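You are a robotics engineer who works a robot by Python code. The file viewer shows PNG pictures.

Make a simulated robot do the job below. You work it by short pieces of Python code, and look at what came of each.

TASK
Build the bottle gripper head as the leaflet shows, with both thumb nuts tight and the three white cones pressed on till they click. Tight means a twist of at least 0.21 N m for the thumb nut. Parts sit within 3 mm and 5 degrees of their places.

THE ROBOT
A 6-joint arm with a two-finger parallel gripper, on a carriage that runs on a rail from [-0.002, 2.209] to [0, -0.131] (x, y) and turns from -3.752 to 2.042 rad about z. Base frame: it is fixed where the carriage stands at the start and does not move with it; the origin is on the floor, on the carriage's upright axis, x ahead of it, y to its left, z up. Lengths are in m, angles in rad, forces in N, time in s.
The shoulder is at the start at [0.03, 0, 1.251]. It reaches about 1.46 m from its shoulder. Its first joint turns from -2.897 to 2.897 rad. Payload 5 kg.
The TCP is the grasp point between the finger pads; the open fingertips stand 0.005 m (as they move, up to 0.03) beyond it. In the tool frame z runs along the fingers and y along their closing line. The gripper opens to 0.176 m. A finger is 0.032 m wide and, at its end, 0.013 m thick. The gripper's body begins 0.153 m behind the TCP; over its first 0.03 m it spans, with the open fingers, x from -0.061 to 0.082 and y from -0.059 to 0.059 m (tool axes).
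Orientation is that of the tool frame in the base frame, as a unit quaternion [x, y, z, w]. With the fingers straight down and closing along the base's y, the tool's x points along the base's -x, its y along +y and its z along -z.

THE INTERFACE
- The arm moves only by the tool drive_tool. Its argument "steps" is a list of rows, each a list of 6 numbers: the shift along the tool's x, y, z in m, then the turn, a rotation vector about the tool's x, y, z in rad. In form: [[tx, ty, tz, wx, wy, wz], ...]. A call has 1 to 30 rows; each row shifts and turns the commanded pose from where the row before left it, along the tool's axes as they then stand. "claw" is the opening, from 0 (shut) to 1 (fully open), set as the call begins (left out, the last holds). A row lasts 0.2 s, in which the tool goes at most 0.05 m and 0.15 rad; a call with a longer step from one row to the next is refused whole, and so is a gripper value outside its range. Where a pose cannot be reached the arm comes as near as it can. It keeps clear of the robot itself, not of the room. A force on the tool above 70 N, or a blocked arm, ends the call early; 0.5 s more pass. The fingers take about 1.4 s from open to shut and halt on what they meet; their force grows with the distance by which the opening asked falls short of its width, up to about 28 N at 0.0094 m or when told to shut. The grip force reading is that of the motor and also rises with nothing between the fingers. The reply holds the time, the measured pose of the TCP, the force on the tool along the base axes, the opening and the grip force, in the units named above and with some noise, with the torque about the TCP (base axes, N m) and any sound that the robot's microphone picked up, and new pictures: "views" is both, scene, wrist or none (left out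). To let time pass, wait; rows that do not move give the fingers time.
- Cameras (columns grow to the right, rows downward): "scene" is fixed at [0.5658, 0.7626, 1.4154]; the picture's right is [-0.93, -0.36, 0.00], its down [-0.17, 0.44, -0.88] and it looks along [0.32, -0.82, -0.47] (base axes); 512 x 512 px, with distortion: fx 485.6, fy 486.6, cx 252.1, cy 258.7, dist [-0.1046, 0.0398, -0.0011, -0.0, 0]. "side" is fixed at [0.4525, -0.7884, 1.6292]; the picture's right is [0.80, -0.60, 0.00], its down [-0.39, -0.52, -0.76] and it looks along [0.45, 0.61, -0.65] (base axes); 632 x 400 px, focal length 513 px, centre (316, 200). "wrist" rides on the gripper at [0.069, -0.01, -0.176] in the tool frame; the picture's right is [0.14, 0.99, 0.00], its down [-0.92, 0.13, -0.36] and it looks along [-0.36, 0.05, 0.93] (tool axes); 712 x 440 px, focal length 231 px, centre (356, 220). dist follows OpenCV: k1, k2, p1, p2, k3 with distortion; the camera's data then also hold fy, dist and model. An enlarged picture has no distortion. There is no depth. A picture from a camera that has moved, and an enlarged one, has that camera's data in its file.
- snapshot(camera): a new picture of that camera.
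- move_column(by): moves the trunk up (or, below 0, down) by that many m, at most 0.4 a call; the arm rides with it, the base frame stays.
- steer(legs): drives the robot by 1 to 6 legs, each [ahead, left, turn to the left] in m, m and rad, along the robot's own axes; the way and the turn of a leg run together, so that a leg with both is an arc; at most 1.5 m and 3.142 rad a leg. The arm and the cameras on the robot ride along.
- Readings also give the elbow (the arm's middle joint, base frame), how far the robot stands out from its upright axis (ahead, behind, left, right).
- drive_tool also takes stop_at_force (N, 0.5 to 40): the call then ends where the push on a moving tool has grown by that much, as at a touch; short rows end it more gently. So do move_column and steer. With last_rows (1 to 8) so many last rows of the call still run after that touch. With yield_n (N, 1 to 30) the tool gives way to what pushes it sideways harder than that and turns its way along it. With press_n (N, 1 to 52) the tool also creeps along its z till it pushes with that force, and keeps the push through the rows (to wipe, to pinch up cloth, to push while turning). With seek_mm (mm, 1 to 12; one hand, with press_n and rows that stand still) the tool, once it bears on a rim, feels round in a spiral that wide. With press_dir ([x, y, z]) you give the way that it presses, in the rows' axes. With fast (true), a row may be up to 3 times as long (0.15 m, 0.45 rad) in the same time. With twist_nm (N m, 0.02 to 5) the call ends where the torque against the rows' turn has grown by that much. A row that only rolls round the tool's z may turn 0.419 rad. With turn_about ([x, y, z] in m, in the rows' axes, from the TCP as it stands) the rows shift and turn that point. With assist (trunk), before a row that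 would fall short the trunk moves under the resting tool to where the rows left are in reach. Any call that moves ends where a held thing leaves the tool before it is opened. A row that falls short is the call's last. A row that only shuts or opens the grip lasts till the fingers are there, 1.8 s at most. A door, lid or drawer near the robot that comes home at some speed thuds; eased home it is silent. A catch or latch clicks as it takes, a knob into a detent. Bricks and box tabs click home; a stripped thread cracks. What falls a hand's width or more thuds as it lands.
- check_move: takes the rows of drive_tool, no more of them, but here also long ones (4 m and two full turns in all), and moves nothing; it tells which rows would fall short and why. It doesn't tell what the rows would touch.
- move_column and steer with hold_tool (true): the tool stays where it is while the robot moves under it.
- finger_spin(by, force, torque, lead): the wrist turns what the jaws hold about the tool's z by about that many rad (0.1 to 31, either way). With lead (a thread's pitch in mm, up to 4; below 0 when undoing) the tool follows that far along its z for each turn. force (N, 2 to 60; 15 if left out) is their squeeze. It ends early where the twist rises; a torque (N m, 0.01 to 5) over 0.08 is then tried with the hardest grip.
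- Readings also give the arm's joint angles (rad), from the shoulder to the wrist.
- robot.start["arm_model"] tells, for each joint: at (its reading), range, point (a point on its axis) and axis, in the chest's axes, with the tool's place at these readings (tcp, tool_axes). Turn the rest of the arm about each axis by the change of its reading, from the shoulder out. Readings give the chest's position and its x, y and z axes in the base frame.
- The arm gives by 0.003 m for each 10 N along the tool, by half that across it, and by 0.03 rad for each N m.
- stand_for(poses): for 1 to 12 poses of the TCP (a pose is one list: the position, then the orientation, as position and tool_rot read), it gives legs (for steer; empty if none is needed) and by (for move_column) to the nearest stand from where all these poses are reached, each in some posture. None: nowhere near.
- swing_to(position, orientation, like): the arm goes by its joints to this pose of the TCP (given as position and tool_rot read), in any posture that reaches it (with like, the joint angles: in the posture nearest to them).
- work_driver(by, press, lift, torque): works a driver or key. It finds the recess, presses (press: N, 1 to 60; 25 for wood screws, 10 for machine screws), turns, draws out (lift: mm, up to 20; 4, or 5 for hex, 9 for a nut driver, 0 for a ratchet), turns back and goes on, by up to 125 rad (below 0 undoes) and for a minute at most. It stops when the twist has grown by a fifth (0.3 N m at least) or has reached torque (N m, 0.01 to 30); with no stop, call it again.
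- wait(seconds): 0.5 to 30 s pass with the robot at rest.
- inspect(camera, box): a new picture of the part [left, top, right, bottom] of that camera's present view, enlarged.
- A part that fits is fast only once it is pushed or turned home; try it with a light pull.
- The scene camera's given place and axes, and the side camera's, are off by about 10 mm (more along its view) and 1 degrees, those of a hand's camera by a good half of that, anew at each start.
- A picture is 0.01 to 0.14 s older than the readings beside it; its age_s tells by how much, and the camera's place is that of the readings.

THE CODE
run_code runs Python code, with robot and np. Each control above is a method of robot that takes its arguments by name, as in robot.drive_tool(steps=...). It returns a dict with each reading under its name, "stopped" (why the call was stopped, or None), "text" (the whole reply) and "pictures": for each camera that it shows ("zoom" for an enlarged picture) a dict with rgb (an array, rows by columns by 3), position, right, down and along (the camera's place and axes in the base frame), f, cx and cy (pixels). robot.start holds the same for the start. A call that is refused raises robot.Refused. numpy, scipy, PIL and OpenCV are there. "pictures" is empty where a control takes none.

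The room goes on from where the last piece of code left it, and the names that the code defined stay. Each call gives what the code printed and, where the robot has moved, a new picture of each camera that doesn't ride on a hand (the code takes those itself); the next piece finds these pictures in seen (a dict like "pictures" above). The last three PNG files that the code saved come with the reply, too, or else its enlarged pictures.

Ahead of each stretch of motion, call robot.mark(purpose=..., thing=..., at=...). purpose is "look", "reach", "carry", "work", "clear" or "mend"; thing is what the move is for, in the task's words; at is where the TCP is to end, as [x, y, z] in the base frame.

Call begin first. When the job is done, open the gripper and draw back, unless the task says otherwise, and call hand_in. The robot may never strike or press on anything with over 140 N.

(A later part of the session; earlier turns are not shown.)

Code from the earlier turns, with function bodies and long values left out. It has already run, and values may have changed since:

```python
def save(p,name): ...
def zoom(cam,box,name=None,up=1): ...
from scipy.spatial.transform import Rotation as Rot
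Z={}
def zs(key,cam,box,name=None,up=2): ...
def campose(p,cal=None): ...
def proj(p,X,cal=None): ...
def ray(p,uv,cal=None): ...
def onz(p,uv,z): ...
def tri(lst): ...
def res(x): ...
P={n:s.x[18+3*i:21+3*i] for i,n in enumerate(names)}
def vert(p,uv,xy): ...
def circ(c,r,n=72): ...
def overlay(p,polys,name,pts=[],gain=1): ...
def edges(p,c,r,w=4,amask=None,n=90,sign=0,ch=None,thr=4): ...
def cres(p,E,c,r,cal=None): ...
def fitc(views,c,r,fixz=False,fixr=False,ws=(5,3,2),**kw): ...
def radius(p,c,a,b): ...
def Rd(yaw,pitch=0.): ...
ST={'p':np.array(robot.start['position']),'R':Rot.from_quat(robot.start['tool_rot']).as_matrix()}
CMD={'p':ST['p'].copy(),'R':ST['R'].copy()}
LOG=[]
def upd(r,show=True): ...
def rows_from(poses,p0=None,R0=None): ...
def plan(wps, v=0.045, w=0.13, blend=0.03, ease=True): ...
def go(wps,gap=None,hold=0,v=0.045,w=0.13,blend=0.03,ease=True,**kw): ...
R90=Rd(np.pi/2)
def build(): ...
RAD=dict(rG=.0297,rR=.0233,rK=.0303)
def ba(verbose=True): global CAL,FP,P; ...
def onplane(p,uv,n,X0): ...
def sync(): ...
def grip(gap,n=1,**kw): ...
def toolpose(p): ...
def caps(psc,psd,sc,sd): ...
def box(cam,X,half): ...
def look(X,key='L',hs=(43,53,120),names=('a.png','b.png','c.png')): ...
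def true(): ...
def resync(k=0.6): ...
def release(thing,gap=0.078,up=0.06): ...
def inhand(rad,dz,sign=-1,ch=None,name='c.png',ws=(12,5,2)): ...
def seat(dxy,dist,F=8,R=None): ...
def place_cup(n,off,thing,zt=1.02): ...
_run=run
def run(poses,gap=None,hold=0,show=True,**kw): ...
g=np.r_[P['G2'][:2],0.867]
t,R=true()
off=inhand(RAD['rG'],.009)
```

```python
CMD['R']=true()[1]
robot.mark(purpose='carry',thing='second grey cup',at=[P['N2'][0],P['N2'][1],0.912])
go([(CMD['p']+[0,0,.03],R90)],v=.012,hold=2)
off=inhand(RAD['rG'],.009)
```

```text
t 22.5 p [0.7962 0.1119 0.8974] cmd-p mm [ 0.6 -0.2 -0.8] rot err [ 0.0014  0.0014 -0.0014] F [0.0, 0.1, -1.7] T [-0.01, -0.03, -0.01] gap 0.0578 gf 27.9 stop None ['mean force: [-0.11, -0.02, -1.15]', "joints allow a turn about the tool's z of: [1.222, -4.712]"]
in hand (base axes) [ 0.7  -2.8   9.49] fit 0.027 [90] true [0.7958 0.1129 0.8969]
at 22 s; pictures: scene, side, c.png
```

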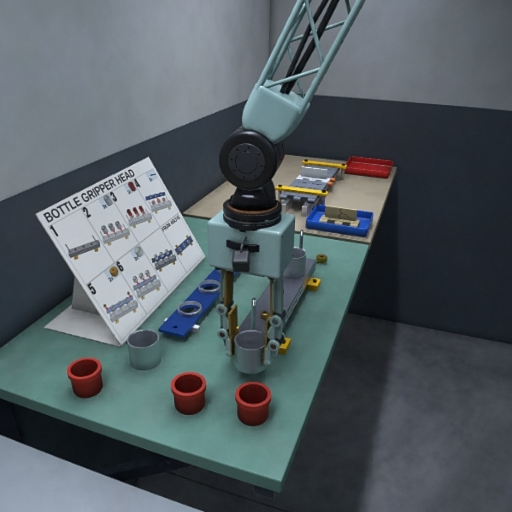

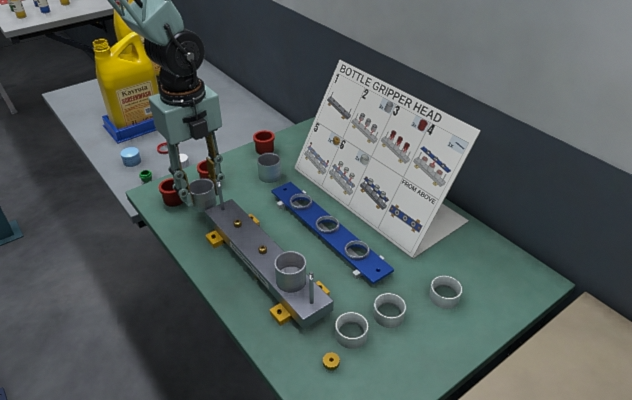

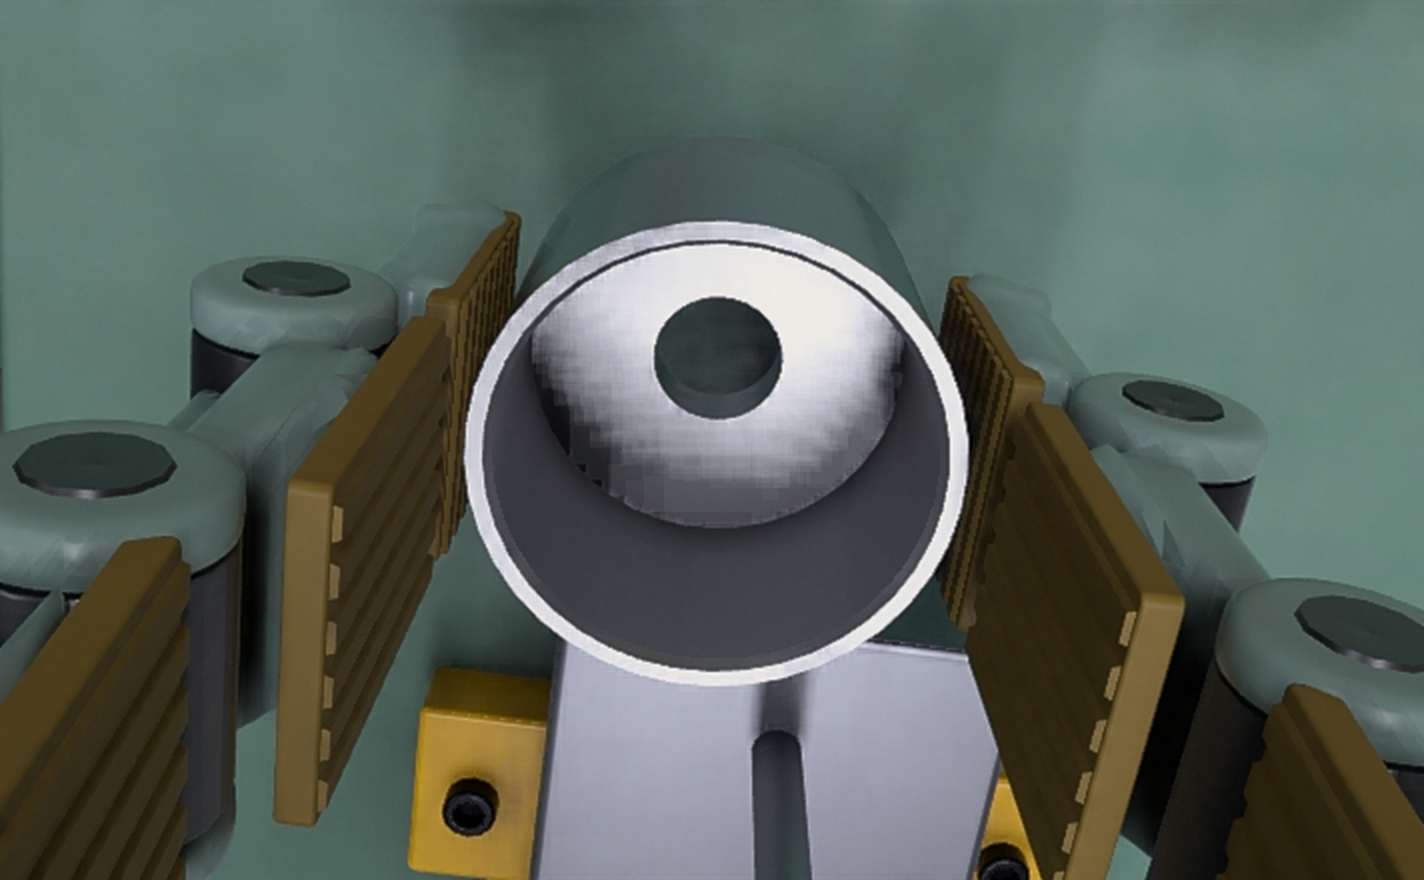

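```python
def place_cup(n,off,thing,via):
    tgt=np.r_[P[n][:2]-off[:2]+[.0004,0],0.9385-off[2]]
    robot.mark(purpose='carry',thing=thing,at=[tgt[0],tgt[1],0.9215-off[2]])
    go(via(tgt)+[tgt],hold=2,blend=.03,v=.038)
    t=true()[0]; d=tgt-t; print('res mm',np.round(d*1e3,1))
    look(P[n]+[0,0,.03])
    c=fitc([Z['Lscene'],Z['Lside']],t+off,RAD['rG'],fixr=True,ws=(6,3,2),sign=-1); print('fixed',c,P[n])
    o2=inhand(RAD['rG'],off[2]); assert np.abs(o2-off).max()<.001
    r,t2=seat(d[:2],t[2]+off[2]-0.9215+.003)
    look(P[n]+[0,0,.03],hs=(43,0,120)); print('cup top',t2[2]+off[2])
    return t2
t=place_cup('N2',off,'second grey cup',lambda g:[np.r_[CMD['p'][:2],1.018],np.r_[g[0],-.01,1.015],np.r_[g[:2],.97]])
```

```text
t 25.5 p [ 0.8129 -0.1156  0.9302] cmd-p mm [ 1.5 -0.3 -1.2] rot err [ 0.0028  0.0028 -0.    ] F [-0.3, -0.8, -0.4] T [-0.03, -0.03, 0.01] gap 0.0578 gf 27.4 stop None ['mean force: [0.27, -0.26, -2.16]', "joints allow a turn about the tool's z of: [1.571, -4.363]"]
res mm [ 1.9 -0.7  0.8]
fixed (array([ 0.8127, -0.1171,  0.9381]), np.float64(0.029682036893048033), np.float64(0.07823316160127103), [65, 56]) [ 0.8147 -0.1187  0.881 ]
in hand (base axes) [ 0.68 -2.74  9.65] fit 0.035 [90] true [ 0.8124 -0.1152  0.9282]
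t 26.9 p [ 0.8162 -0.1157  0.9124] cmd-p mm [ 0.1 -0.9 -2.6] rot err [ 0.0042  0.0014 -0.    ] F [-1.4, -5.0, 3.9] T [-0.06, 0.12, 0.02] gap 0.0578 gf 28.1 stop None ["joints allow a turn about the tool's z of: [1.571, -4.363]"]
true [ 0.8154 -0.117   0.9128]
cup top 0.922310513470756
at 27 s; pictures: scene, side, b.png, a.png, c.png
```

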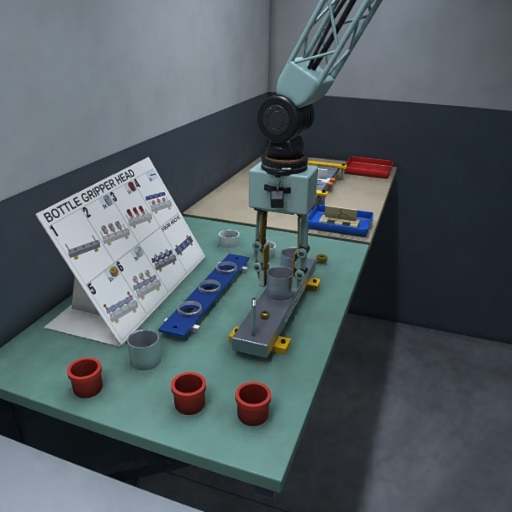

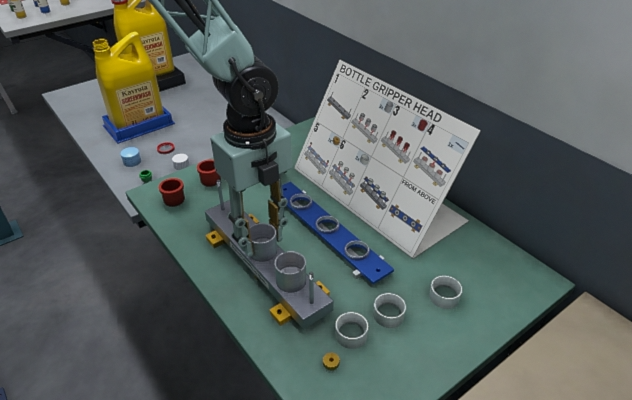

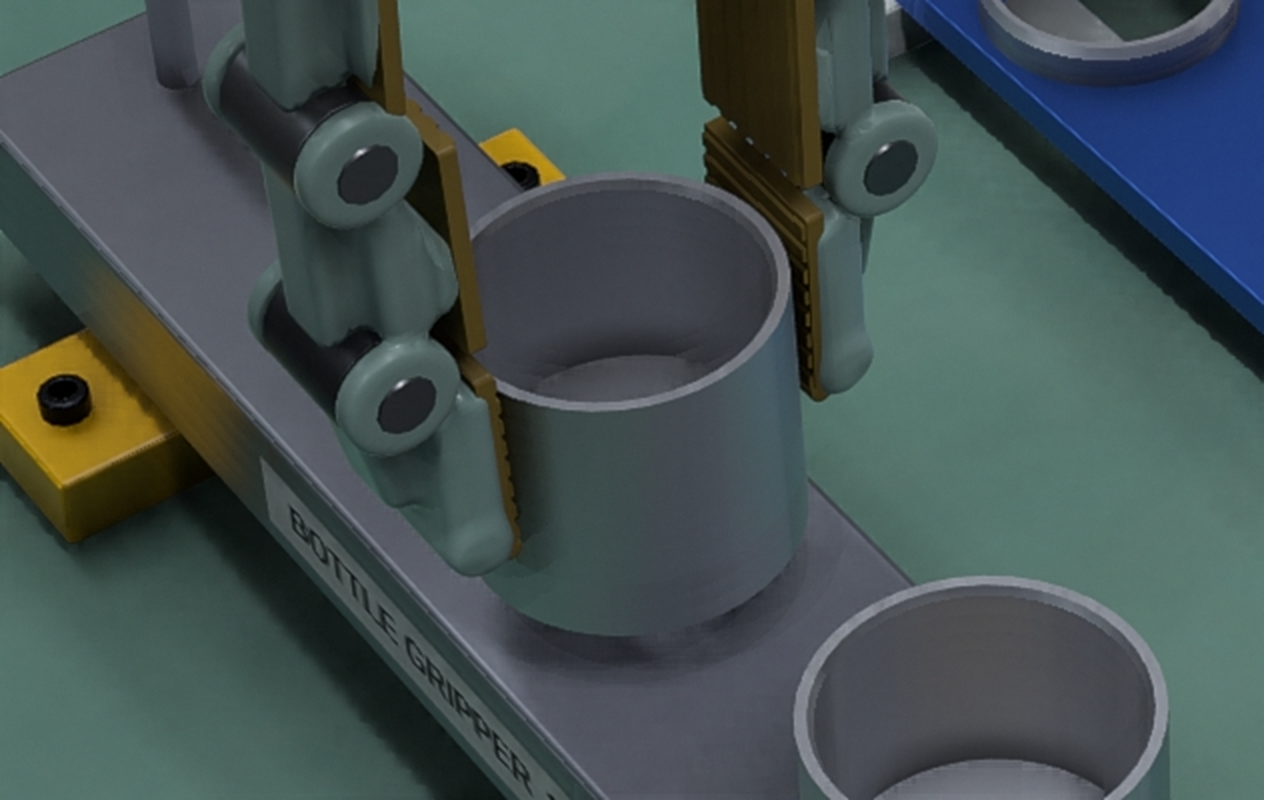

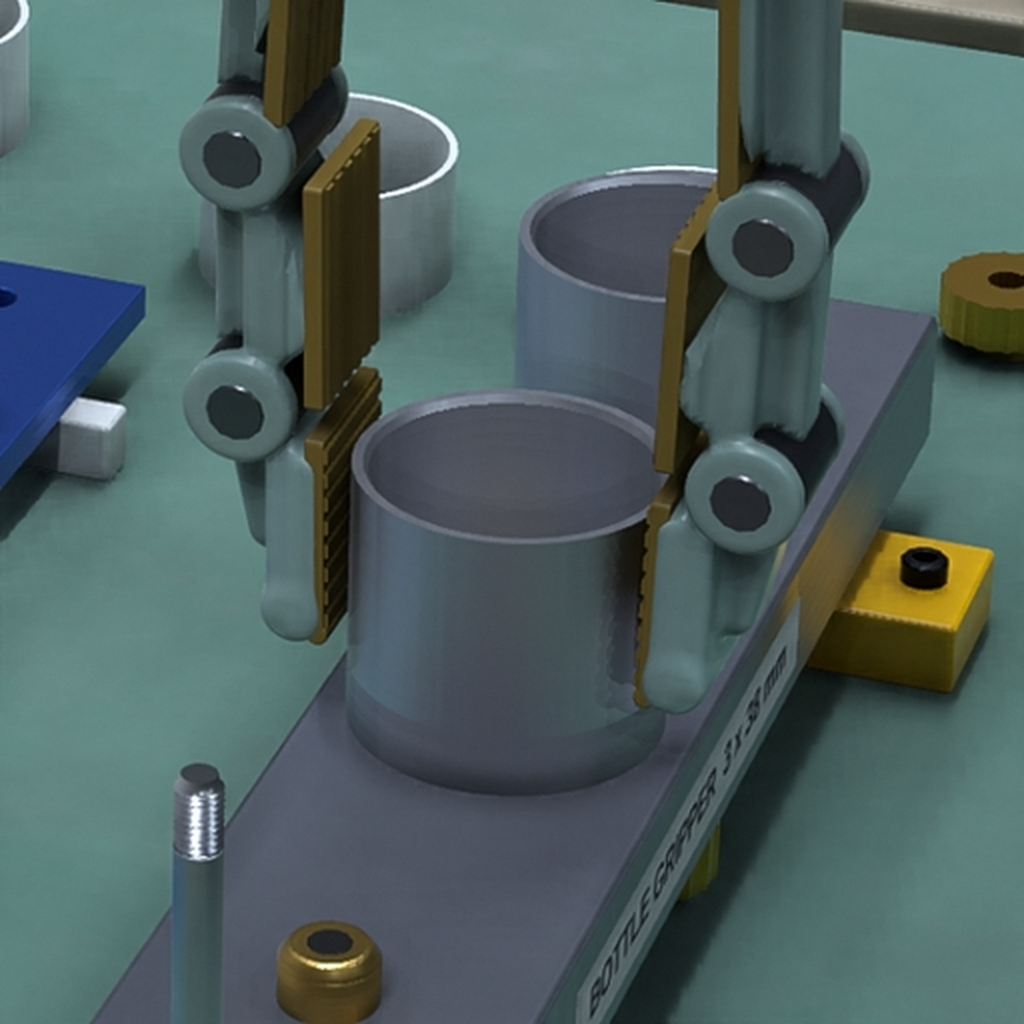

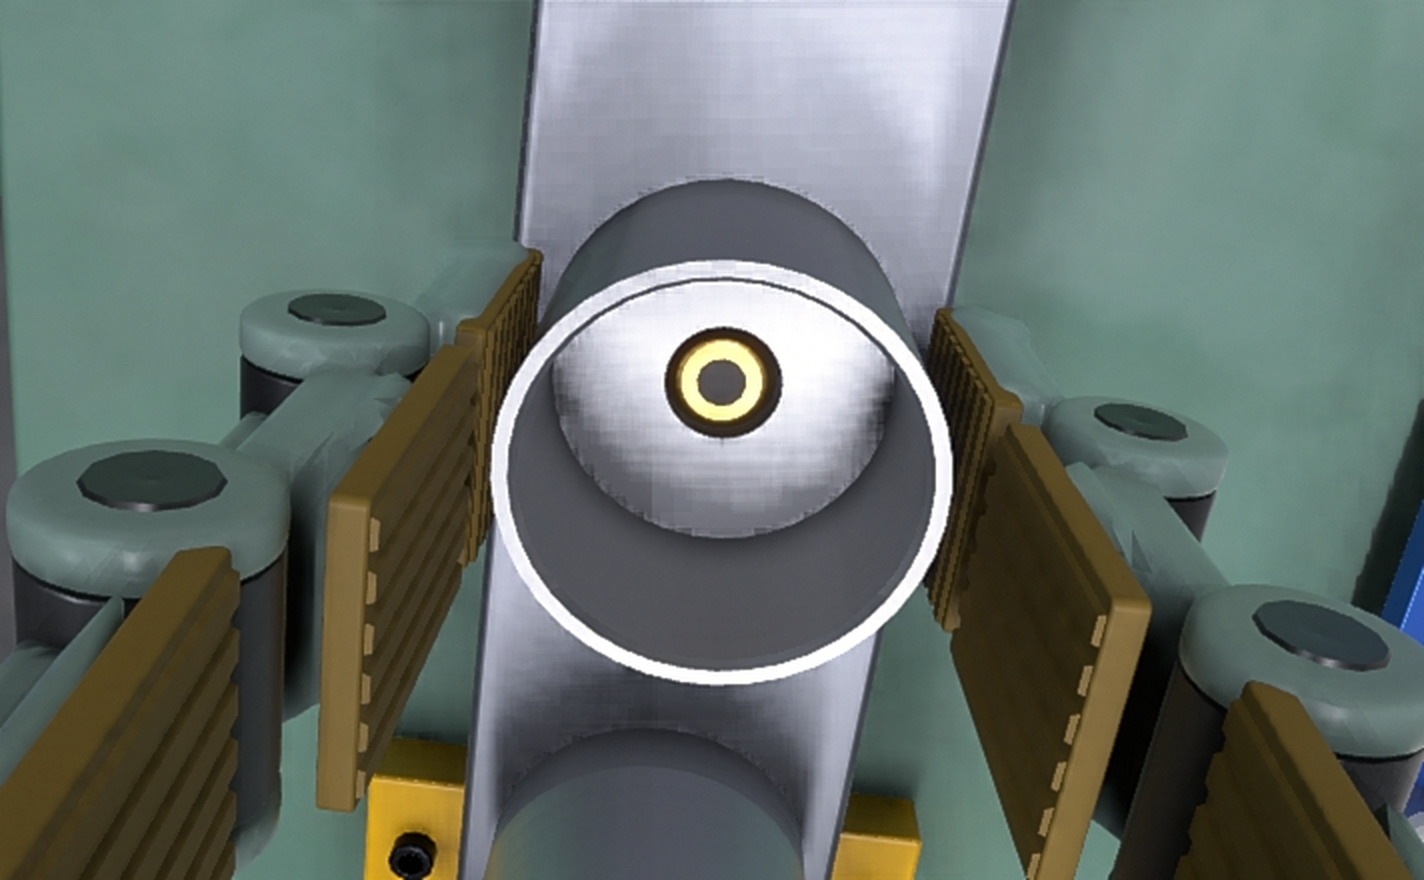

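```python
release('second grey cup')
g=np.r_[P['G3'][:2],0.868]
robot.mark(purpose='reach',thing='third grey cup',at=list(g))
go([np.r_[CMD['p'][:2],0.985],np.r_[g[:2],0.96],g],blend=.03,hold=1)
resync()
r=grip(0.0,2)
off=inhand(RAD['rG'],.008)
```

```text
t 27.9 p [ 0.8164 -0.1155  0.9132] cmd-p mm [-0.1 -1.1 -1.4] rot err [ 0.0057 -0.     -0.    ] F [0.0, 0.0, -0.1] T [-0.01, 0.01, 0.01] gap 0.0781 gf 0.0 stop None ["joints allow a turn about the tool's z of: [1.571, -4.363]"]
t 31.2 p [1.0003 0.1414 0.8687] cmd-p mm [-0.   0.1 -0.7] rot err [ 0.     -0.0028  0.0028] F [0.3, 0.0, 0.3] T [-0.02, 0.04, 0.0] gap 0.0781 gf 0.1 stop None ["joints allow a turn about the tool's z of: [1.222, -4.712]"]
true [1.0016 0.1414 0.8666] res mm [ 1.3 -0.  -1.4]
t 32.3 p [1.0004 0.1414 0.8689] cmd-p mm [ 0.7  0.  -1.8] rot err [0.     0.     0.0028] F [-0.6, -0.9, -0.3] T [-0.04, 0.02, -0.01] gap 0.0588 gf 28.0 stop None ['mean force: [-0.11, 0.14, -0.34]', "joints allow a turn about the tool's z of: [1.222, -4.712]"]
in hand (base axes) [ 0.72 -0.24  8.42] fit 0.027 [90] true [1.0016 0.1413 0.8668]
at 32 s; pictures: scene, side, c.png
```

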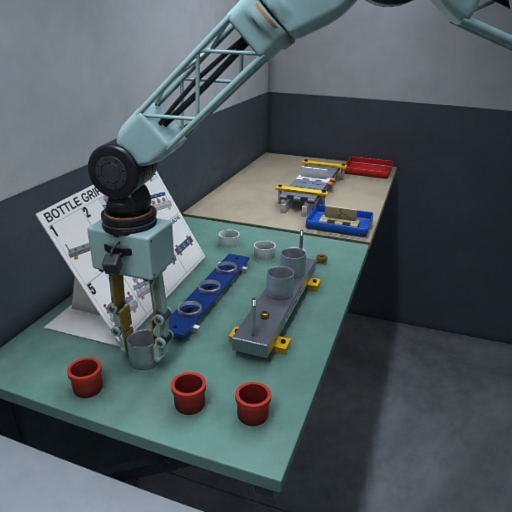

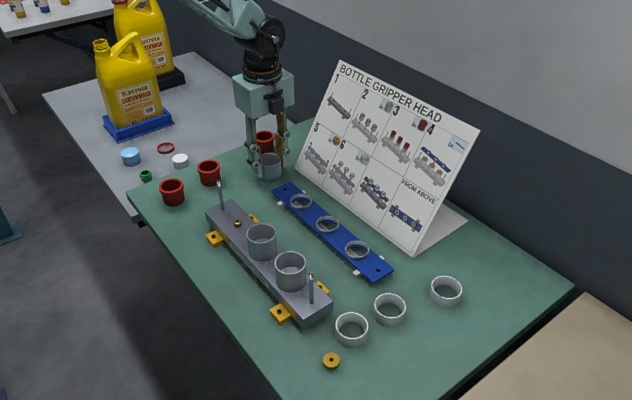

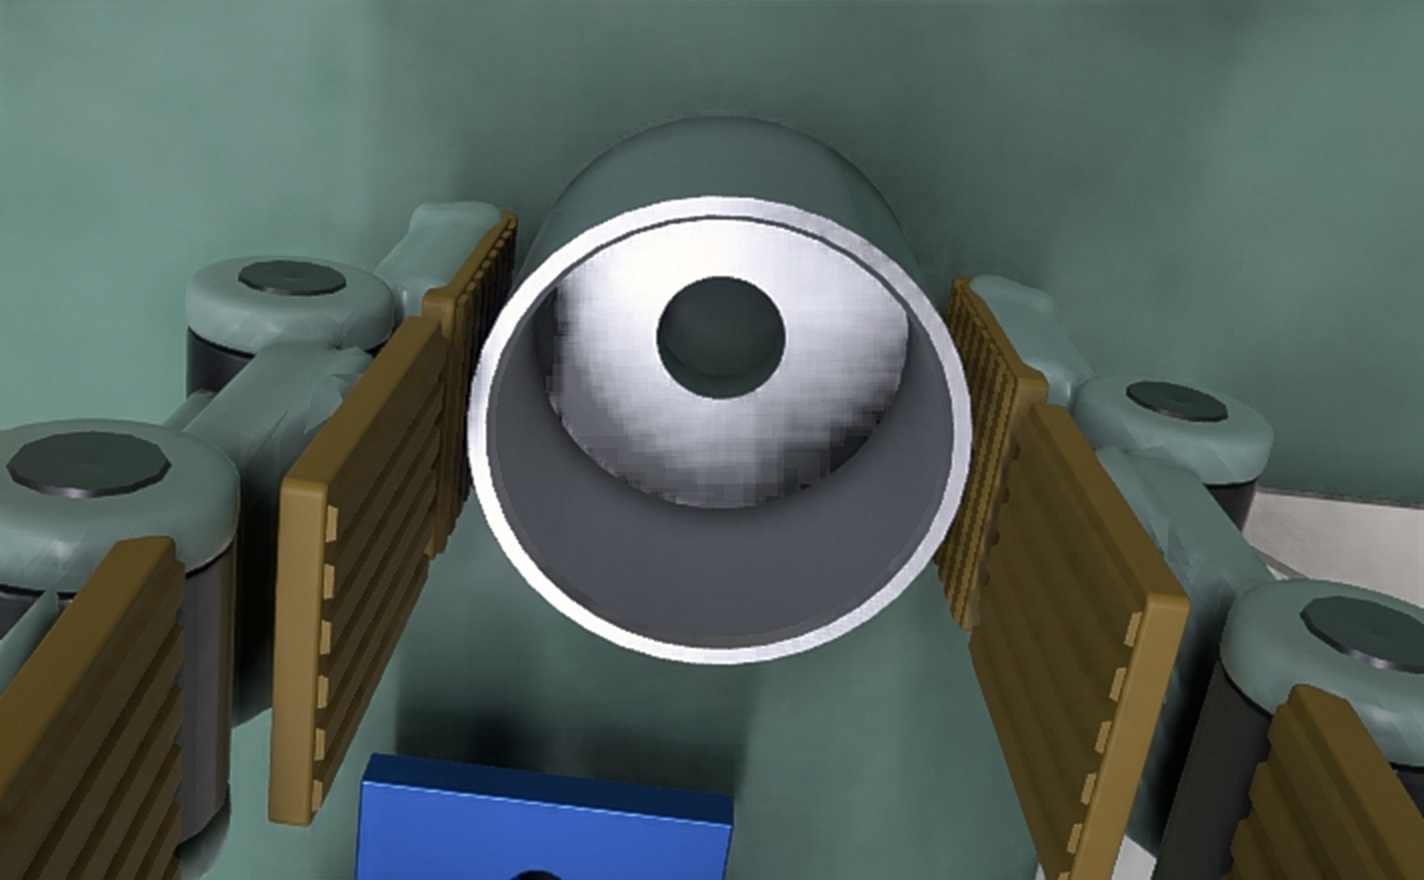

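```python
t=place_cup('N3',off,'third grey cup',lambda g:[np.r_[CMD['p'][:2],.95],np.r_[.905,g[1],.955],np.r_[g[:2],.955]])
```

```text
t 35.4 p [ 0.8138 -0.0177  0.9303] cmd-p mm [ 0.7  0.7 -0.2] rot err [ 0.     -0.0028  0.0028] F [-0.4, -0.1, -1.5] T [0.01, 0.02, -0.03] gap 0.0588 gf 27.5 stop None ['mean force: [0.31, 0.05, -2.1]', "joints allow a turn about the tool's z of: [1.396, -4.538]"]
res mm [ 0.5 -0.7  0.6]
fixed (array([ 0.8132, -0.016 ,  0.9394]), np.float64(0.02968203242169076), np.float64(0.0742392457492181), [53, 49]) [ 0.8148 -0.0173  0.8814]
in hand (base axes) [ 0.75 -0.24  8.41] fit 0.033 [89] true [ 0.814  -0.0163  0.9295]
t 37.1 p [ 0.8143 -0.0176  0.9152] cmd-p mm [ 0.7 -0.1 -4.5] rot err [0.0071 0.0071 0.0014] F [1.4, -3.4, -2.5] T [-0.16, 0.05, -0.04] gap 0.0588 gf 27.7 stop stopped in row 6: the force on the tool changed by as much as was asked; the commanded pose now lies on the row's line, as far along as the tool got ["joints allow a turn about the tool's z of: [1.396, -4.538]", "stopped in row 6: the force on the tool changed by as much as was asked; the commanded pose now lies on the row's line, as far along as the tool got"]
true [ 0.814  -0.0168  0.9154]
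cup top 0.9237714244652508
at 37 s; pictures: scene, side, b.png, a.png, c.png
```

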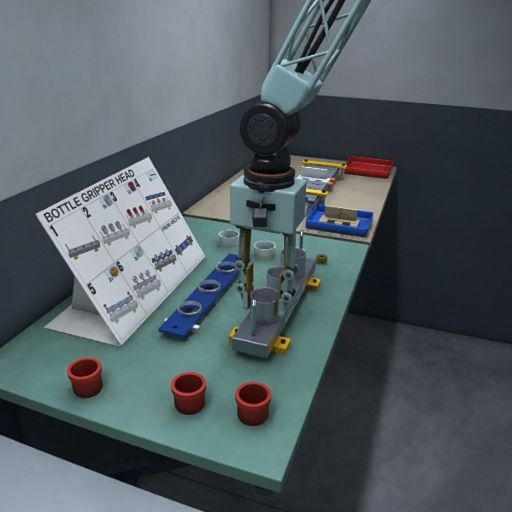

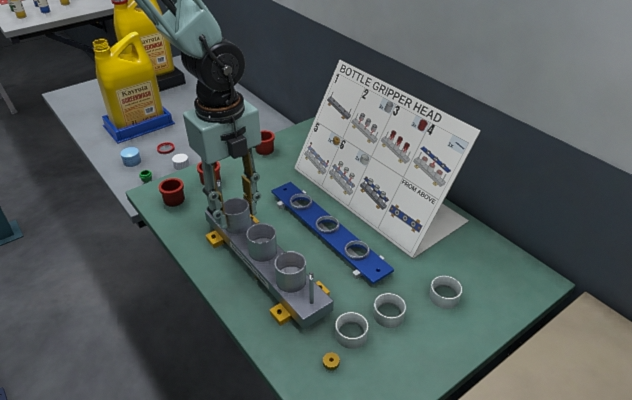

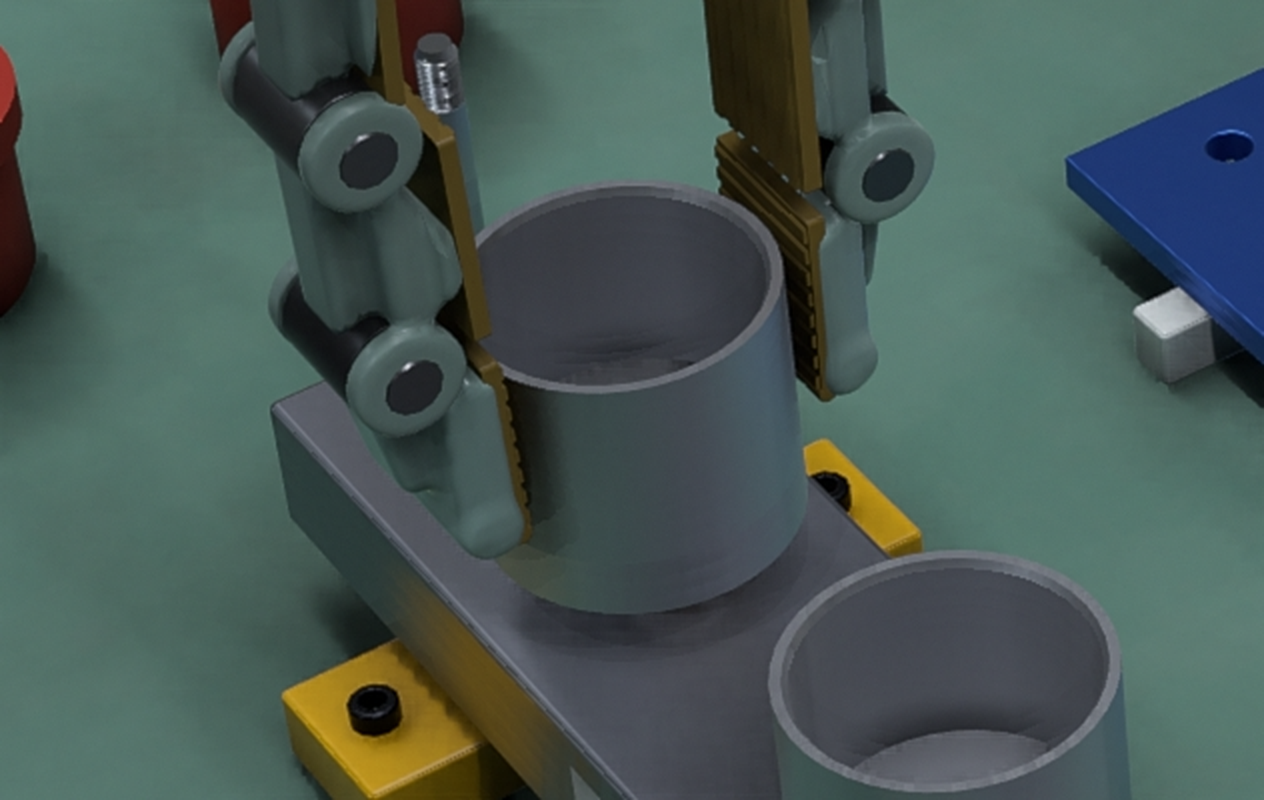

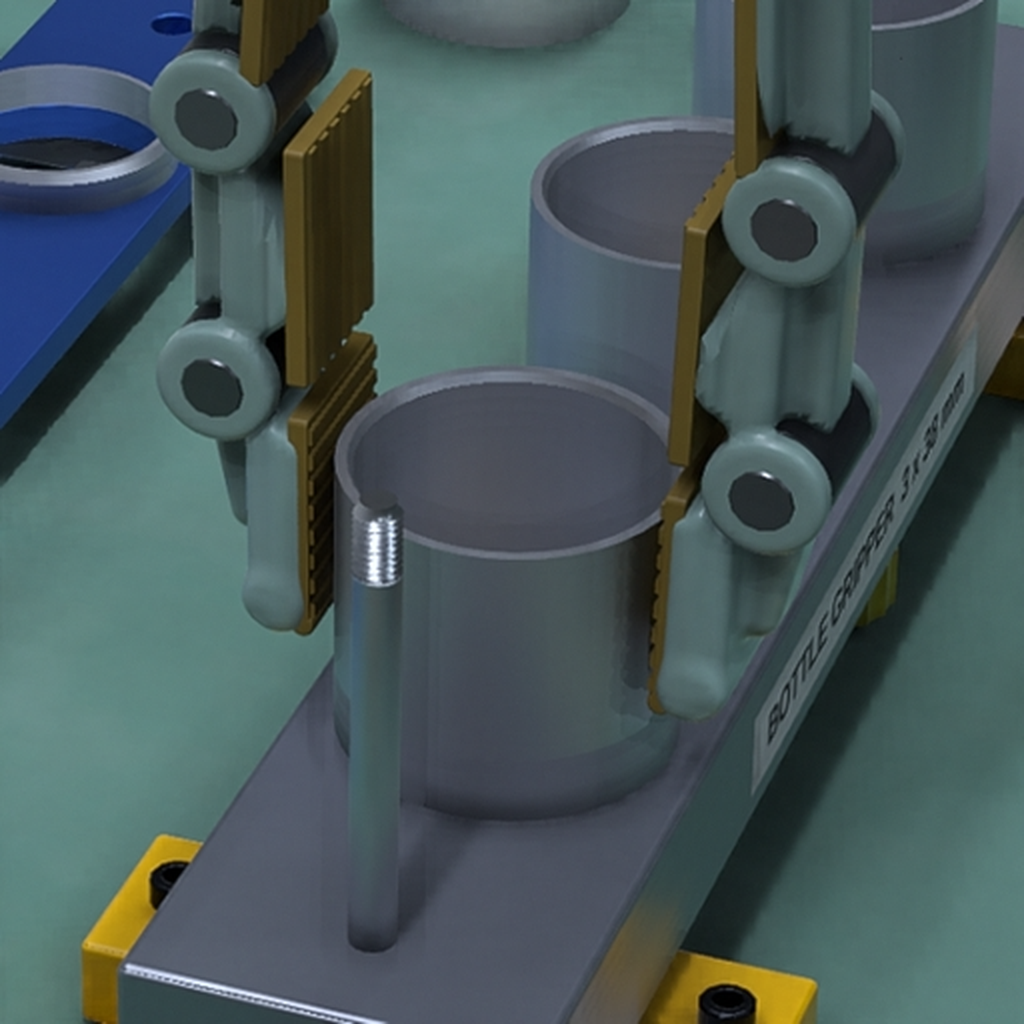

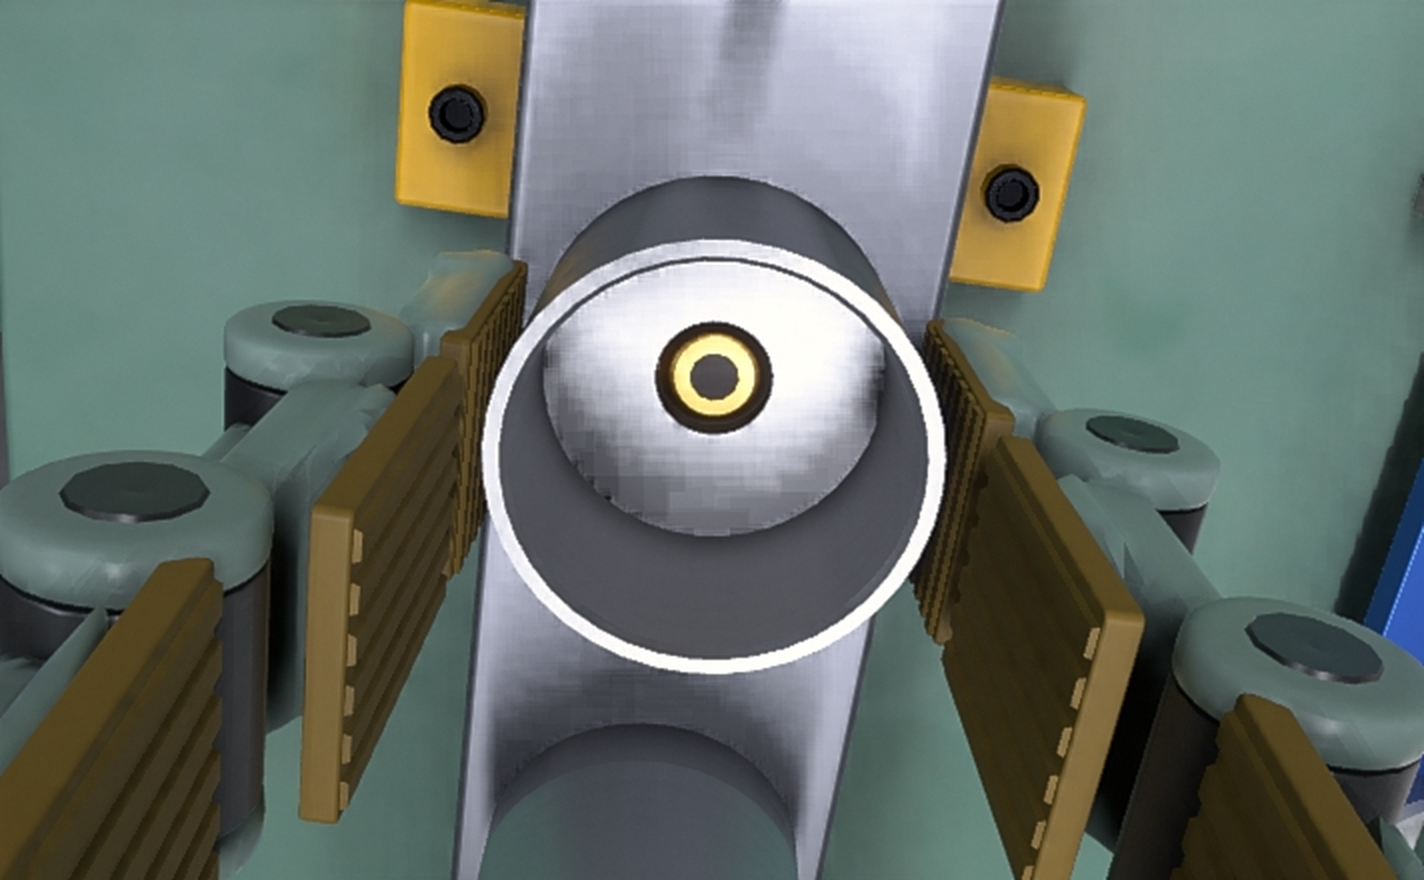

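```python
def run(poses,gap=None,hold=0,show=True,**kw):
    r=_run(poses,gap,hold,False,**kw)
    if show:
        extra=[l for l in r['text'].split('\n') if not l.startswith(('time_s','position','tool_rot','ft_','finger_gap','finger_force','joint','elbow','trunk travel','robot x','stands out','chest','stopped'))]
        print('t %.1f'%r['time_s'],'p',ST['p'],'F',r['ft_force'],'T',r['ft_torque'],'gap',r['finger_gap'],'gf',r['finger_force'],'stop:',r['stopped'],extra)
    if r['stopped']:
        if "row's line" in r['stopped']: pass
        else:
            CMD['p'],CMD['R']=true()
            if 'left the tool' in r['stopped'] or not any(k in kw for k in ('stop_at_force','twist_nm','seek_mm','press_n')): raise RuntimeError(r['stopped'])
    return r
def seat(dxy,dist,F=8,step=.005):
    R=CMD['R']; a=CMD['p']+[dxy[0],dxy[1],0]; zz=[.004]
    while zz[-1]<dist-1e-6: zz.append(min(dist,zz[-1]+(step if dist-zz[-1]>.009 else .0025)))
    r=run([(a-[0,0,z],R) for z in zz],stop_at_force=F)
    t=true()[0]; print('true',t)
    if r['stopped']: CMD['p'][2]=t[2]
    return r,t
CMD['R']=R90.copy(); CMD['p']=np.array([0.815,-0.0177,0.9154])
release('third grey cup')
g=np.r_[P['R1'][:2],0.8885]
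robot.mark(purpose='reach',thing='first red sleeve',at=list(g))
go([np.r_[CMD['p'][:2],1.0],np.r_[.785,.11,.995],np.r_[g[:2],0.95],g],blend=.03,hold=1)
t=resync()
look(P['R1'],hs=(43,53,0))
for n,k in (('N1',0),('N2',0),('N3',0)):
    zs('ca','scene',box('scene',P[n]+[0,0,.03],43)); zs('cb','side',box('side',P[n]+[0,0,.03],53))
    c=fitc([Z['ca'],Z['cb']],np.r_[P[n][:2],.922],RAD['rG'],fixr=True,ws=(6,3,2),sign=-1); print(n,c,P[n]); P['U'+n[1]]=c[0]
```

```text
t 37.9 p [ 0.8142 -0.0172  0.9165] F [0.4, 0.3, 0.6] T [-0.01, -0.02, -0.04] gap 0.0785 gf 0.0 stop: None []
t 40.6 p [0.7586 0.2036 0.8879] F [0.0, 0.4, 0.6] T [-0.04, -0.03, 0.05] gap 0.0785 gf 0.0 stop: None []
true [0.7575 0.2035 0.887 ] res mm [-1.6  1.9 -1.5]
N1 (array([ 0.8146, -0.2203,  0.9218]), np.float64(0.029682026380484252), np.float64(0.07345738865566047), [18, 90]) [ 0.8145 -0.2201  0.8806]
N2 (array([ 0.8155, -0.1179,  0.921 ]), np.float64(0.029682036300308315), np.float64(0.04470747976981389), [2, 90]) [ 0.8147 -0.1187  0.881 ]
N3 (array([ 0.815 , -0.0167,  0.9214]), np.float64(0.029682033545762175), np.float64(0.04395022024015344), [1, 64]) [ 0.8148 -0.0173  0.8814]
at 41 s; pictures: scene, side, a.png, b.png
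```

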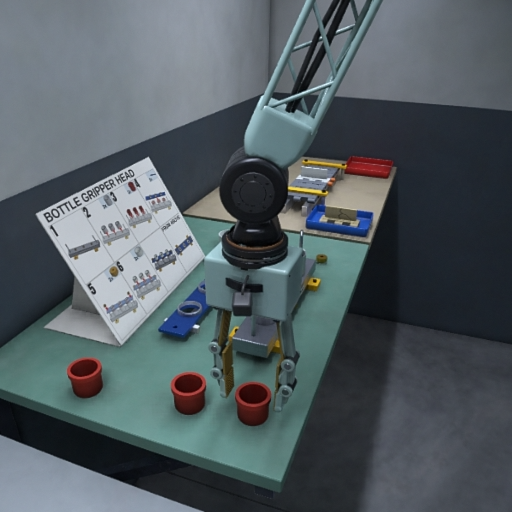

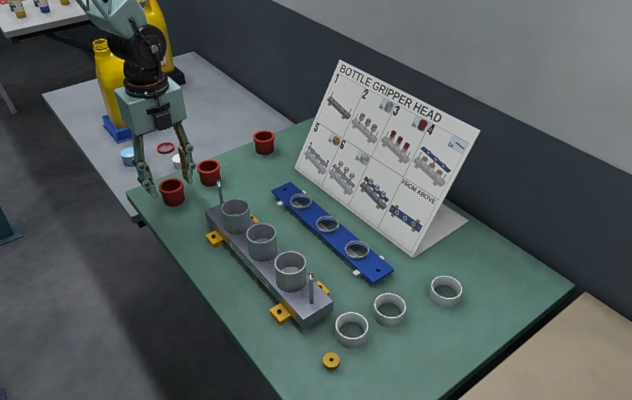

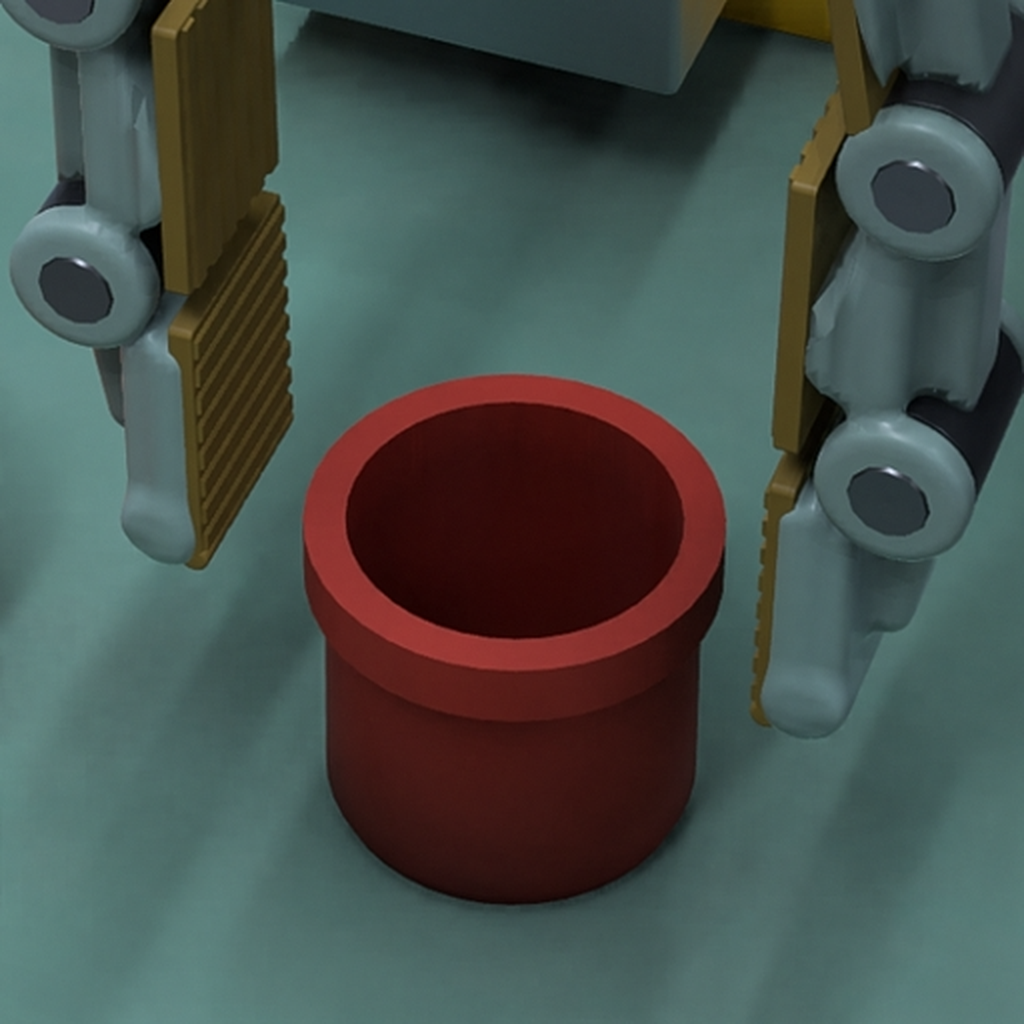

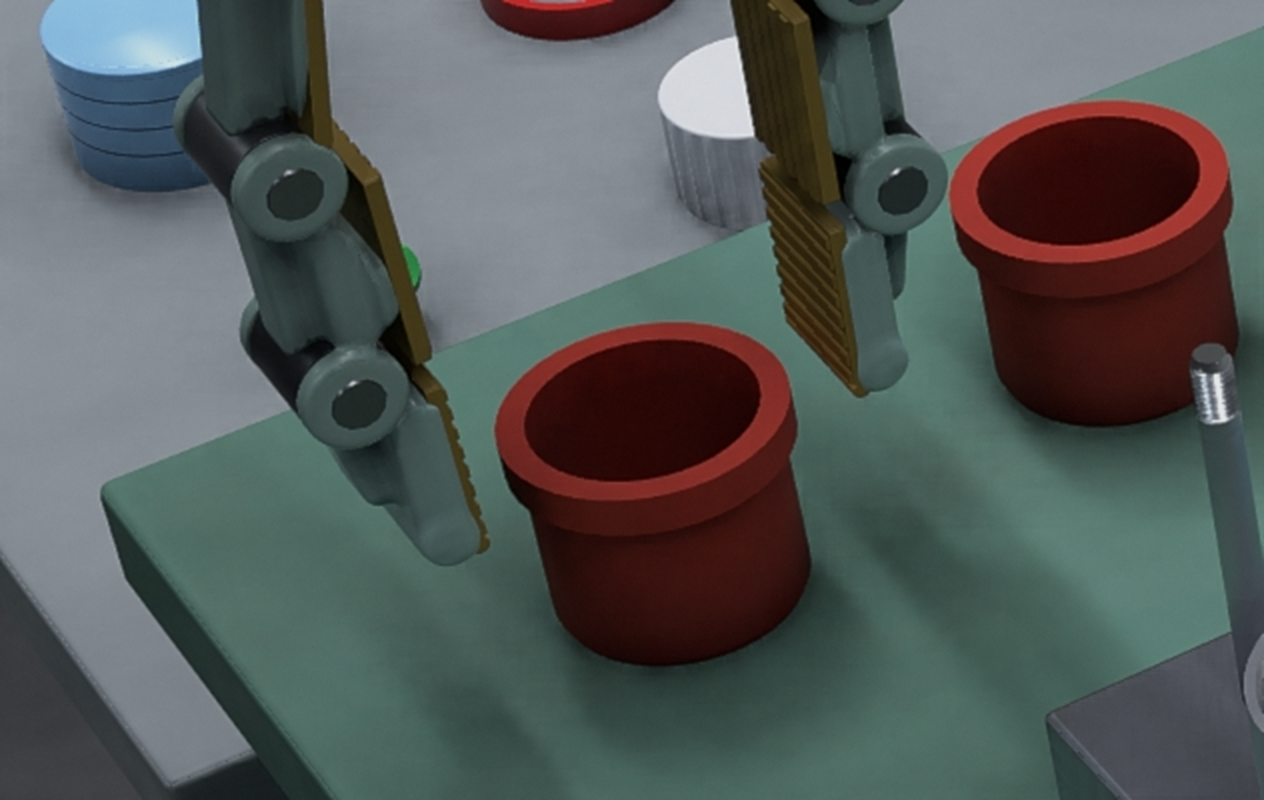

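```python
r=run([(CMD['p']+[.0012,-.0015,.001],R90)],gap=0.0,hold=5)
off=inhand(RAD['rR'],-.016,sign=1,ch=(1,0,0))
look(P['R1'],hs=(43,53,0))
```

```text
t 41.8 p [0.7595 0.2012 0.8904] F [0.6, 0.2, 0.1] T [0.03, -0.02, -0.01] gap 0.058 gf 27.6 stop: None ['mean force: [-0.19, -0.1, 0.56]']
in hand (base axes) [  0.65   0.59 -15.71] fit 0.022 [90] true [0.7585 0.2015 0.8884]
at 42 s; pictures: scene, side, c.png, a.png, b.png
```

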